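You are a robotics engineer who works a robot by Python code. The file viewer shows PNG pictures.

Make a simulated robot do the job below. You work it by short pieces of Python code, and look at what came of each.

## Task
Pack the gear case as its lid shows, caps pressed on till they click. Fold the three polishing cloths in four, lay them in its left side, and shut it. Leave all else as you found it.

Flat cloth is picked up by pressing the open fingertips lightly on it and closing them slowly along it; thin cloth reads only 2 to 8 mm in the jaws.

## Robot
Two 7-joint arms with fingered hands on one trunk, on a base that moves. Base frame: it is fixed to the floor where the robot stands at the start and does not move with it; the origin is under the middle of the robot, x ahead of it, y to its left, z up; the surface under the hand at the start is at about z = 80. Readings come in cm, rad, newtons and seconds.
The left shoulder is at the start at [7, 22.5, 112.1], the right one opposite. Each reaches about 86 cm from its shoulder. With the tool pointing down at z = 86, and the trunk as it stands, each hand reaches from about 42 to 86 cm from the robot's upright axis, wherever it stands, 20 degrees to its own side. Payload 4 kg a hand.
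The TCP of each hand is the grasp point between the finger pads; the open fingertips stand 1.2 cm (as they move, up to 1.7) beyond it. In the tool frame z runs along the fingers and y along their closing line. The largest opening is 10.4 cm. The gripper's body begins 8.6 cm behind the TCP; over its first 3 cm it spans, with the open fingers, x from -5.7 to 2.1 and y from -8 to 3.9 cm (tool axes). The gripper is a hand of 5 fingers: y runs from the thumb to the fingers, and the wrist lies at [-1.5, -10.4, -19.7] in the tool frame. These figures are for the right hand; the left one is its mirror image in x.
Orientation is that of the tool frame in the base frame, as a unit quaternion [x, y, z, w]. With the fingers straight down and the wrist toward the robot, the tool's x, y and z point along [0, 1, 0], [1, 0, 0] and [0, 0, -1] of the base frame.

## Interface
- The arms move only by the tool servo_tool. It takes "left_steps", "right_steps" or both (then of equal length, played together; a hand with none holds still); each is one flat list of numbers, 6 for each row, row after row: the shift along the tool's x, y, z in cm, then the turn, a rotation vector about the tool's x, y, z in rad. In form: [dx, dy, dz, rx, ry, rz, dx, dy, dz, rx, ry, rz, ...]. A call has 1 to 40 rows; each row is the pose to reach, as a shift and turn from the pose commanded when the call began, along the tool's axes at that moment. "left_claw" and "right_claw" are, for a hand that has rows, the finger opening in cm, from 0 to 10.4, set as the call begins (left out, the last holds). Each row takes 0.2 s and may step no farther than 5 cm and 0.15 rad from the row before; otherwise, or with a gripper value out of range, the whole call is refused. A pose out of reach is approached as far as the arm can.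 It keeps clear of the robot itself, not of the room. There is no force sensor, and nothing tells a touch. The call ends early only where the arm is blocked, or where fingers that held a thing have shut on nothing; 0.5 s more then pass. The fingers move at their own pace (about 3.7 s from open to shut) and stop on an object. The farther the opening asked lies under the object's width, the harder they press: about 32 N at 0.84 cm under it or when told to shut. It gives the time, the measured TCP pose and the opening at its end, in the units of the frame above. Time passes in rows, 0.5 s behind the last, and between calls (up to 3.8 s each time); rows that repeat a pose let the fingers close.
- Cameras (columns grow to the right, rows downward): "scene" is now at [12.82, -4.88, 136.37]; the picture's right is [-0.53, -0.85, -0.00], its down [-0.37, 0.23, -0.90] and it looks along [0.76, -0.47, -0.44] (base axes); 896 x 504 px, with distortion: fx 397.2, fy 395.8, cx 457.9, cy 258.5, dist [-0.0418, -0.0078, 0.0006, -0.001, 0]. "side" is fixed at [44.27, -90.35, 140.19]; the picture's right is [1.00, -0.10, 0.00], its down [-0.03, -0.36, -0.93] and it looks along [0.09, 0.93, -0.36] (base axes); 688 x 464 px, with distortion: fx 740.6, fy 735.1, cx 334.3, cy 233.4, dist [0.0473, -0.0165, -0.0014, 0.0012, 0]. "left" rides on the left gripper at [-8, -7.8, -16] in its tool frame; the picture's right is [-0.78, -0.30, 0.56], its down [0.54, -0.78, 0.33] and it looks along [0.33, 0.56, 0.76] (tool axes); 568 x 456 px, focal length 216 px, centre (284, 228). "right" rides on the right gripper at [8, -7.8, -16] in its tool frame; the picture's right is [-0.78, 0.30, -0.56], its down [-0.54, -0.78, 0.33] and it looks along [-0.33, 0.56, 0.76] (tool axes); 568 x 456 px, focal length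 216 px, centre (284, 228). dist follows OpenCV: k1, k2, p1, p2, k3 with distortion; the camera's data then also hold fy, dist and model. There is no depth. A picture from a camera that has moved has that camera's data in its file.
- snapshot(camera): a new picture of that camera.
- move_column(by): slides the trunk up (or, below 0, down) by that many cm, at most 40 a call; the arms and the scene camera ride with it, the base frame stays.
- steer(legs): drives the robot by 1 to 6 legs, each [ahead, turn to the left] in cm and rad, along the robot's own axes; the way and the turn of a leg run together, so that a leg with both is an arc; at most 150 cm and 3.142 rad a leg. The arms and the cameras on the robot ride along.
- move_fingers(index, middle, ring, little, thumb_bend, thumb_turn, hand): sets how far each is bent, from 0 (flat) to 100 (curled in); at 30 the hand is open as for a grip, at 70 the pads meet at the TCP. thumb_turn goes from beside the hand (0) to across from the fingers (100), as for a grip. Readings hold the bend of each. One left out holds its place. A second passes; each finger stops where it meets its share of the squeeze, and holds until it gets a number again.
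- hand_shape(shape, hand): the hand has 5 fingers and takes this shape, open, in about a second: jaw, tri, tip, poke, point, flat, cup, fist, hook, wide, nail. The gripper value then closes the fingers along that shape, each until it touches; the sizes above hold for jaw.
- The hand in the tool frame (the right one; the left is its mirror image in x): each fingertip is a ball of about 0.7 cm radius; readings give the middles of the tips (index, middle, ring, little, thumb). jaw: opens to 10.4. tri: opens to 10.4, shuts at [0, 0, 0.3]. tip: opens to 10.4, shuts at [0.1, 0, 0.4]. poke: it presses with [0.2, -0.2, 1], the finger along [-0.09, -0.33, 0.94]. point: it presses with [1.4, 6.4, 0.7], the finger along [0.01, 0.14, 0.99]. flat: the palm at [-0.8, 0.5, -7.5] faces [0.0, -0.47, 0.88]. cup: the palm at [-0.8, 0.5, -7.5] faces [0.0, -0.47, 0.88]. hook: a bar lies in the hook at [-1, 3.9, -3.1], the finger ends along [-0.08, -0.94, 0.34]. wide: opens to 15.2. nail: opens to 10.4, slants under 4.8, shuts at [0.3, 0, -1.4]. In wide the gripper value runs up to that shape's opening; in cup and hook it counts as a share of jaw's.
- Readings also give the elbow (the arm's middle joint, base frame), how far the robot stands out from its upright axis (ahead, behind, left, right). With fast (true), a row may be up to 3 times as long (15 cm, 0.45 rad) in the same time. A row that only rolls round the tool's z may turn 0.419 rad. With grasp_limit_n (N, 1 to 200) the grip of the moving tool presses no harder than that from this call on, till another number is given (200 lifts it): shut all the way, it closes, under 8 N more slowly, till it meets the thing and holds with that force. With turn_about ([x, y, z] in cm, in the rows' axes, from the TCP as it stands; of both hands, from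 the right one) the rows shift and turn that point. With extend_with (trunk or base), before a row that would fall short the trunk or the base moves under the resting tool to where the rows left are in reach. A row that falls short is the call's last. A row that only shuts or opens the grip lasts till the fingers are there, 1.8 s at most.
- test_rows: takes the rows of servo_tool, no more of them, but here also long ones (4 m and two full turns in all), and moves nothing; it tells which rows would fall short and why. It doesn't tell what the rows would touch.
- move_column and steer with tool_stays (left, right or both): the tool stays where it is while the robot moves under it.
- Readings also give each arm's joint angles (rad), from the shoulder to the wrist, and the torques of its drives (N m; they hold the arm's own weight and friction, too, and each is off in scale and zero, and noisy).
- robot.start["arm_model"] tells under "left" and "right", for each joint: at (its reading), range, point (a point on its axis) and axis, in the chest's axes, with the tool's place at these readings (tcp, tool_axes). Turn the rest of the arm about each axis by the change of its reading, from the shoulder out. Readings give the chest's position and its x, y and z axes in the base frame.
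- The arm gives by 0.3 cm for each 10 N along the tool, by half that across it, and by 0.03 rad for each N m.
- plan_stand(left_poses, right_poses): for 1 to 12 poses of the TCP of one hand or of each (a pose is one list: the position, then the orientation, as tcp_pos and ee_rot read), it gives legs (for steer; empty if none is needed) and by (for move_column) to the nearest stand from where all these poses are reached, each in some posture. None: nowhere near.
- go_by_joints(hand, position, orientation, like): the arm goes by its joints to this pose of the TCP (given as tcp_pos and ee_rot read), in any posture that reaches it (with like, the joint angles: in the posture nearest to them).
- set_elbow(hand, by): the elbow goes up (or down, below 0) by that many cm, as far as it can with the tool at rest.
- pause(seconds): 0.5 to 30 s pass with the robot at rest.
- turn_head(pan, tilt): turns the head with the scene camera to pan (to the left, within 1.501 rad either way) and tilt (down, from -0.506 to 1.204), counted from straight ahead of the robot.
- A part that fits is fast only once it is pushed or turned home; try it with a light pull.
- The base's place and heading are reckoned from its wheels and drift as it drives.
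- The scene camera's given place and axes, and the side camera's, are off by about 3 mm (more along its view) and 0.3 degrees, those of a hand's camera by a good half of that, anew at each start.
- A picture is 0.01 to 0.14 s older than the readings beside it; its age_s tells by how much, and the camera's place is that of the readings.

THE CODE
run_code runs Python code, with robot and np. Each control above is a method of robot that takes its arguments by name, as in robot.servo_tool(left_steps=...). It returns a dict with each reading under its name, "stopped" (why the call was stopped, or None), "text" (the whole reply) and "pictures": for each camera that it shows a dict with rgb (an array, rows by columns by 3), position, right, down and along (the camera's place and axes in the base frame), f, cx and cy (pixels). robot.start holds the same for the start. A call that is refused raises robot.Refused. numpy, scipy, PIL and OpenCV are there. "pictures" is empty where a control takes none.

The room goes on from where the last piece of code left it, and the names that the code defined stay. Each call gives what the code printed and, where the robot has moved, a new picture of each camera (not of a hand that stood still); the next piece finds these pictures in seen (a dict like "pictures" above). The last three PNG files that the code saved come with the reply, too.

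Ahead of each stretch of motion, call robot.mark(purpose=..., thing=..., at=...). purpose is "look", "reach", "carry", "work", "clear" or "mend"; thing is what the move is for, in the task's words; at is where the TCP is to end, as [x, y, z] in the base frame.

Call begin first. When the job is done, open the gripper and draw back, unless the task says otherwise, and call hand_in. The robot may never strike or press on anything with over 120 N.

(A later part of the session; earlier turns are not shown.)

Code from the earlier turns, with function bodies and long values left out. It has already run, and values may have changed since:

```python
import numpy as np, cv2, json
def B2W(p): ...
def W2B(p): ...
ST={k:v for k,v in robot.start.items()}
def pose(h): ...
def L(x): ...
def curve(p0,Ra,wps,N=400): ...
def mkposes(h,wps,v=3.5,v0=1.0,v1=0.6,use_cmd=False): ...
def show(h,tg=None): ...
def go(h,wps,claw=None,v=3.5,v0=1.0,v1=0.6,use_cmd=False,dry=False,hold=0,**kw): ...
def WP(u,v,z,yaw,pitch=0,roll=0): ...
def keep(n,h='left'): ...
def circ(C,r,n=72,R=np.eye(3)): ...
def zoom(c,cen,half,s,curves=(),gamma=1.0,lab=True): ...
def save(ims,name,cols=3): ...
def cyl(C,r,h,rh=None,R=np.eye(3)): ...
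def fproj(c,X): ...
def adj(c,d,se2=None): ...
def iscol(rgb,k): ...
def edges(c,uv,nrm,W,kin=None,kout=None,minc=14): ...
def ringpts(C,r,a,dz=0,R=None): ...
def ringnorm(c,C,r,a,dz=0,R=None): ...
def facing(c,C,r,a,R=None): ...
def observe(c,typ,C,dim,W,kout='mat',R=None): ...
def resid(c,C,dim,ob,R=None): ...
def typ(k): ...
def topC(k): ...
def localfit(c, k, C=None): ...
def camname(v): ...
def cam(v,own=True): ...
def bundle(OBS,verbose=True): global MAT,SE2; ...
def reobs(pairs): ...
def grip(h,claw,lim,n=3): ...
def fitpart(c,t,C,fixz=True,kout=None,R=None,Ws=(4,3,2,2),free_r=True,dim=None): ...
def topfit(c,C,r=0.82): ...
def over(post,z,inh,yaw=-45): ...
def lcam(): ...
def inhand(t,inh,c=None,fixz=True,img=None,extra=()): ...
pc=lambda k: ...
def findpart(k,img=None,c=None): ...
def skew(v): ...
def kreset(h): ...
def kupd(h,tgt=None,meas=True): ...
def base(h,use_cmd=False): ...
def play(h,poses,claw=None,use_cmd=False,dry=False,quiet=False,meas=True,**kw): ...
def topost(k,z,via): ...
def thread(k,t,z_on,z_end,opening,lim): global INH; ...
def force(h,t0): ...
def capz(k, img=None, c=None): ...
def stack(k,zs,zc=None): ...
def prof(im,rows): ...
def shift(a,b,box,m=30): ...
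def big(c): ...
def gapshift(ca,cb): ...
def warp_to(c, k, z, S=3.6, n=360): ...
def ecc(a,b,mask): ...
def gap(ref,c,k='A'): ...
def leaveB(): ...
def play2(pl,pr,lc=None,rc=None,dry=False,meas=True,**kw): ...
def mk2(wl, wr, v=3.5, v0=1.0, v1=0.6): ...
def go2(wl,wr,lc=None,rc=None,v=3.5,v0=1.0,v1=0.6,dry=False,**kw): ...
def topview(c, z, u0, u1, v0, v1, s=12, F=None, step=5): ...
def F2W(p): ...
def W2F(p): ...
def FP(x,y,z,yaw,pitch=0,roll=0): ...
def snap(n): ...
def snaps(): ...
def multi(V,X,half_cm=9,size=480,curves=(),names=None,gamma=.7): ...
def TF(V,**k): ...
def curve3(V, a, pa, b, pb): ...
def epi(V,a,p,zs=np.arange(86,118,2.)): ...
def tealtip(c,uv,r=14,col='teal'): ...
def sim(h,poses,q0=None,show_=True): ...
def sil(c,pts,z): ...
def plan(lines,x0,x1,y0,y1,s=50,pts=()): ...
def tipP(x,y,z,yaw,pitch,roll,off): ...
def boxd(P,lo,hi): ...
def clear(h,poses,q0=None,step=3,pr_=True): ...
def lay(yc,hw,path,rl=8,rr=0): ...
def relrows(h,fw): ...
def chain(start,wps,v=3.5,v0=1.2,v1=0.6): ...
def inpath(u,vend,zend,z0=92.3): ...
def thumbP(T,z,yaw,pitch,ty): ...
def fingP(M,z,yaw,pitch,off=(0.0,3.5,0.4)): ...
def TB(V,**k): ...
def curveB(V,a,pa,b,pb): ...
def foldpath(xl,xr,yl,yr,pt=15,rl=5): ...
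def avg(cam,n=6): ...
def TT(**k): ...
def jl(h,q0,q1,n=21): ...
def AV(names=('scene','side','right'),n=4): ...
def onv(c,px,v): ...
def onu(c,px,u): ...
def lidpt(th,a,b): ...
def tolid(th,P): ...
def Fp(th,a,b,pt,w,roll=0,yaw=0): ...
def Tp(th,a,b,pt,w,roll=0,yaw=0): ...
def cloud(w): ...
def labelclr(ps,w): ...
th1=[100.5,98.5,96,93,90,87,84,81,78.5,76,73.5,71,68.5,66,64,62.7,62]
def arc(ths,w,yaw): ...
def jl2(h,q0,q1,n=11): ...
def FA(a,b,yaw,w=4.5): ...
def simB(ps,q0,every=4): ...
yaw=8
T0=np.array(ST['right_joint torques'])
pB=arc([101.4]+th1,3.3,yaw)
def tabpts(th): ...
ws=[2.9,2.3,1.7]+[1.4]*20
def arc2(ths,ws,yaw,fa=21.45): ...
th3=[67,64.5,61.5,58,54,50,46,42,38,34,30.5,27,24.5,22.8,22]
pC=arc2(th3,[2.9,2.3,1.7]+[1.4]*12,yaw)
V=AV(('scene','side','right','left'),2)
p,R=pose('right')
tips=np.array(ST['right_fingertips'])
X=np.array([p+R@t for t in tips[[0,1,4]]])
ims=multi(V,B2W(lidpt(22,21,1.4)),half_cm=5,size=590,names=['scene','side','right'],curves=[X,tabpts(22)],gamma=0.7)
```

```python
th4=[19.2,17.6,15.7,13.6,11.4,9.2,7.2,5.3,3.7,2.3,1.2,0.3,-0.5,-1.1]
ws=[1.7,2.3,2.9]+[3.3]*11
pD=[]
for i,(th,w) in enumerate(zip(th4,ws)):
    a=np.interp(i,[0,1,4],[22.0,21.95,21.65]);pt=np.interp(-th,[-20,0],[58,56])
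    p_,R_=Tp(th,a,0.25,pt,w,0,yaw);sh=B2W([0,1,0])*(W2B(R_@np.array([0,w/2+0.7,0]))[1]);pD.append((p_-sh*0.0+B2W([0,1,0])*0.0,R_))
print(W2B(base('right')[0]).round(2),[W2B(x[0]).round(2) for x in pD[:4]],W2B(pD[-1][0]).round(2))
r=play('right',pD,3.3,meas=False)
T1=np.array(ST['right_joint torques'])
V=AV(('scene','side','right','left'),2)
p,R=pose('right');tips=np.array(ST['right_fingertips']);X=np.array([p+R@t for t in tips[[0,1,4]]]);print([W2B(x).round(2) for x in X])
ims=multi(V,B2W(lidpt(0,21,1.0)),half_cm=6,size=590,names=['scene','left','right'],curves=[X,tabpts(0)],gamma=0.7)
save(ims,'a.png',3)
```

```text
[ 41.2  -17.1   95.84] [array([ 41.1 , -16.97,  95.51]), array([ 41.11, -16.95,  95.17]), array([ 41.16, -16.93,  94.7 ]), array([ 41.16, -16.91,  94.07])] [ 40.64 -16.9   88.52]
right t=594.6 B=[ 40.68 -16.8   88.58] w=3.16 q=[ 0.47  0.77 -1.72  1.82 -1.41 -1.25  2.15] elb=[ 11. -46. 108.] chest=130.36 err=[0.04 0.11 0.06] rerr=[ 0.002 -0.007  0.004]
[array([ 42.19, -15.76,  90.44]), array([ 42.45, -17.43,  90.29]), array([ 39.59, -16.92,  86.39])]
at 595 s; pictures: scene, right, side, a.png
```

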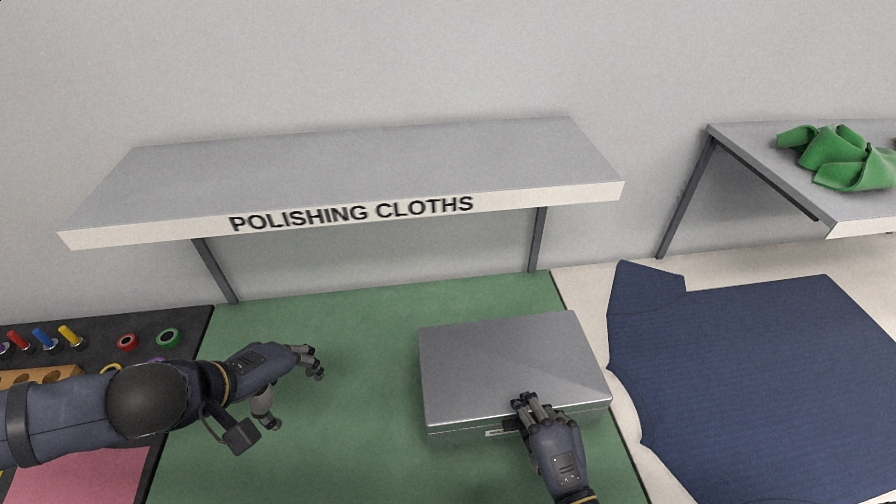

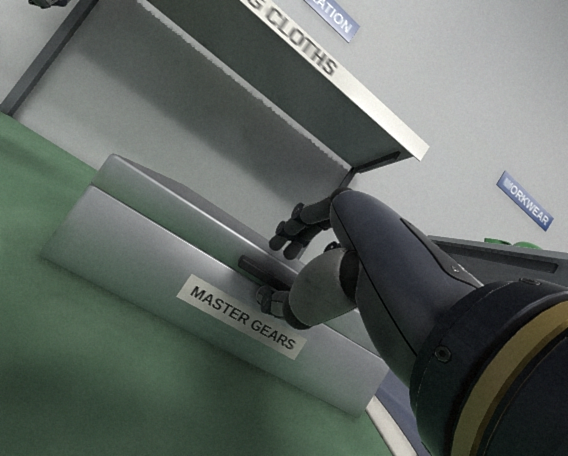

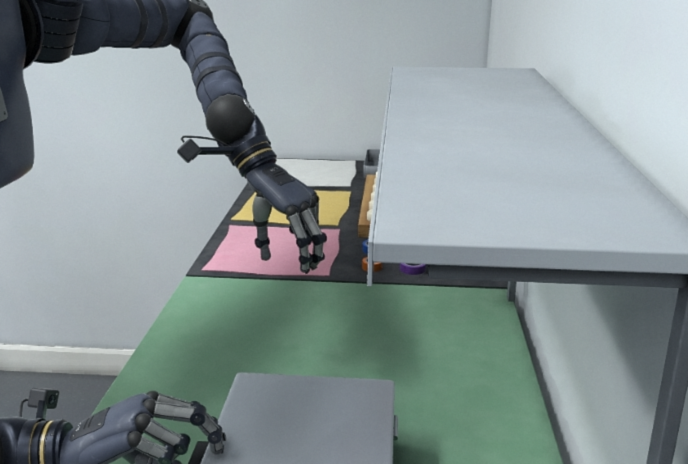

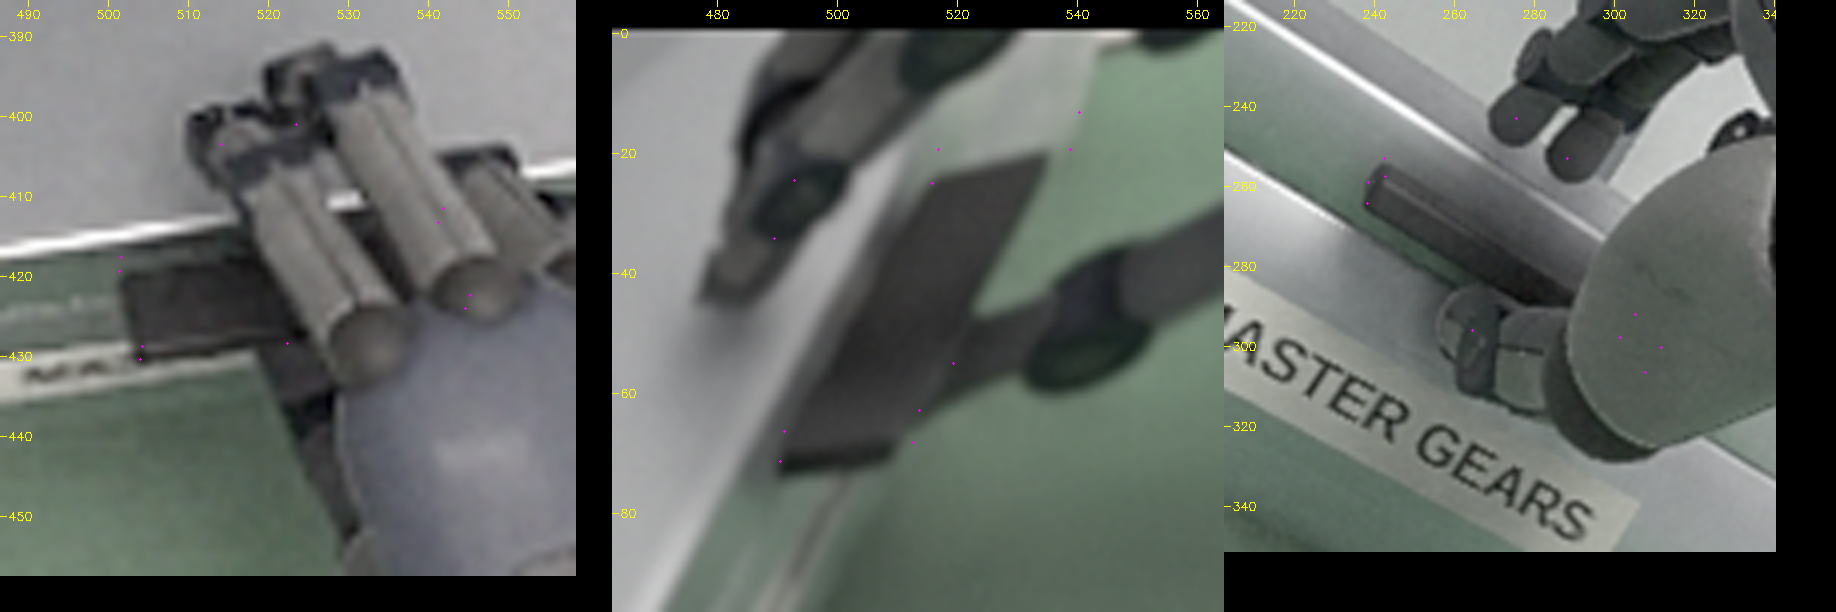

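```python
V=AV(('scene','side','right','left'),4)
a=zoom(V['right'],(110,190),45,8,gamma=0.7);b=zoom(V['right'],(365,355),45,8,gamma=0.7)
c=multi(V,B2W([50,-1.3,86]),half_cm=13,size=720,names=['left'],gamma=0.7)[0]
save([a,b,c],'a.png',2)
```

```text
at 595 s; pictures: a.png
```

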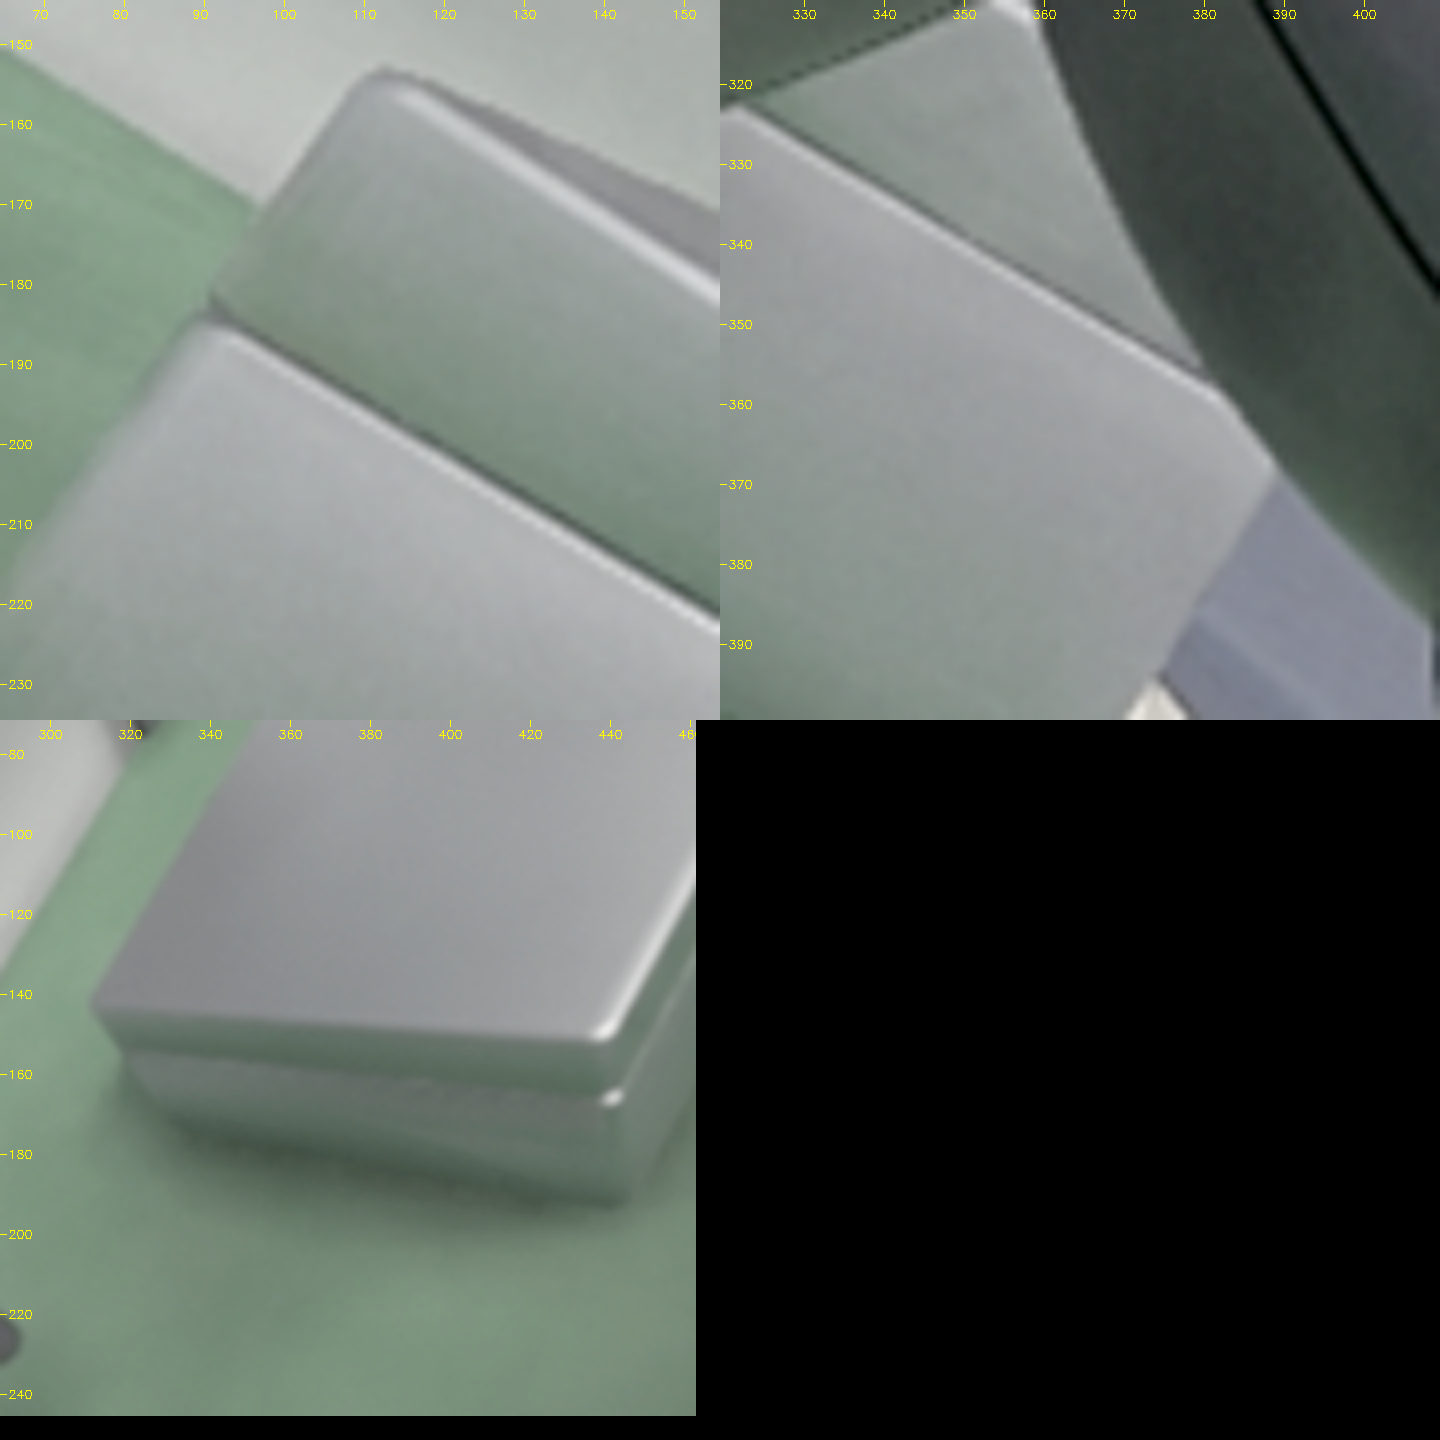

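```python
wp=[WP(36.5,-17,88.8,8,55),WP(33.5,-19,93,9,45),WP(32,-22,99,10,30)]
ps=mkposes('right',wp,v=2.6,v0=0.8,v1=0.6)
simB(ps,ST['right_joint angles'],4)
robot.mark(purpose='clear',thing='gear case',at=L(wp[-1][0]))
r=play('right',ps,7.0)
```

```text
0 [ 0.44  0.79 -1.71  1.85 -1.42 -1.26  2.13] e 0.0 dq 0.03 elb [ 10. -47. 108.]
   4 [ 0.39  1.06 -1.67  2.28 -1.2  -1.15  1.88] e 0.0 dq 0.13 elb [  6. -52. 114.]
   8 [ 0.49  1.28 -1.57  2.51 -0.74 -1.05  1.64] e 2.2 dq 0.08 elb [  4. -55. 120.]
(pose off by [ 0.05  0.58 -1.09] [ 0.011 -0.047 -0.002] )
right t=596.6 B=[ 32.05 -21.42  97.91] w=7.07 q=[ 0.56  1.24 -1.71  2.51 -0.87 -1.09  1.73] elb=[  5. -54. 120.] chest=130.44 err=[ 0.05  0.58 -1.09] rerr=[ 0.011 -0.047 -0.002]
at 597 s; pictures: scene, right, side
```

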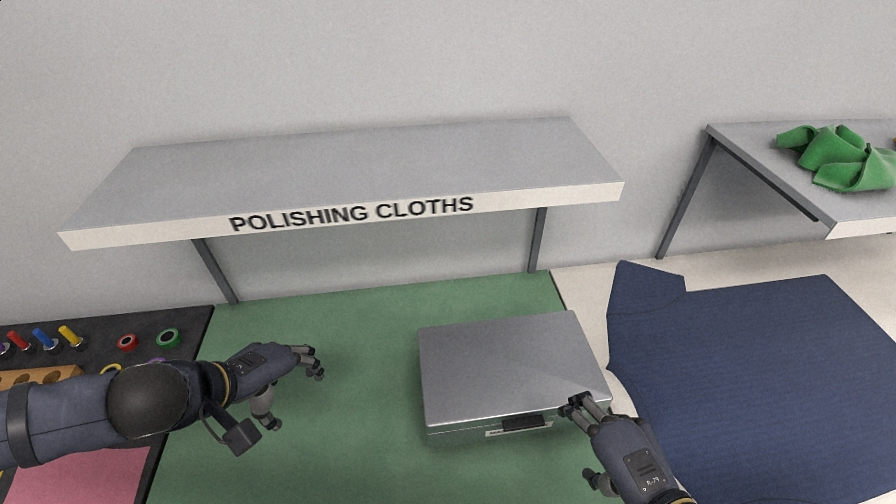

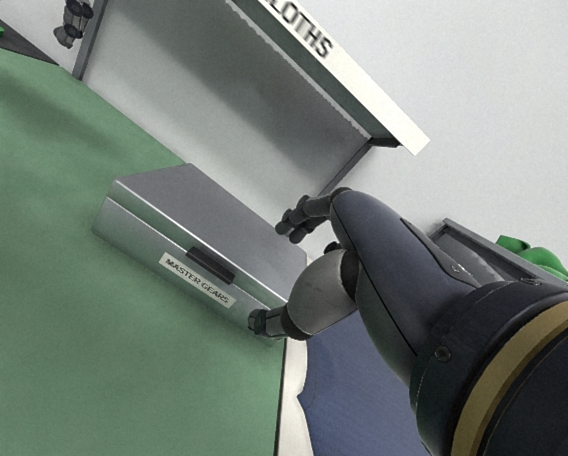

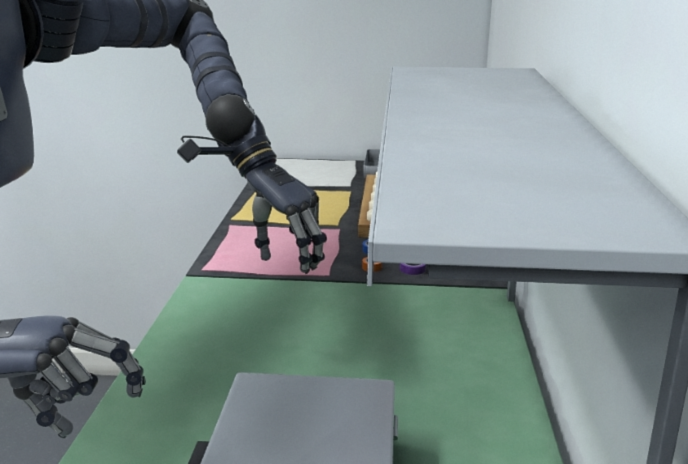

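Request:
hand_in()

```text
Handed in.
```

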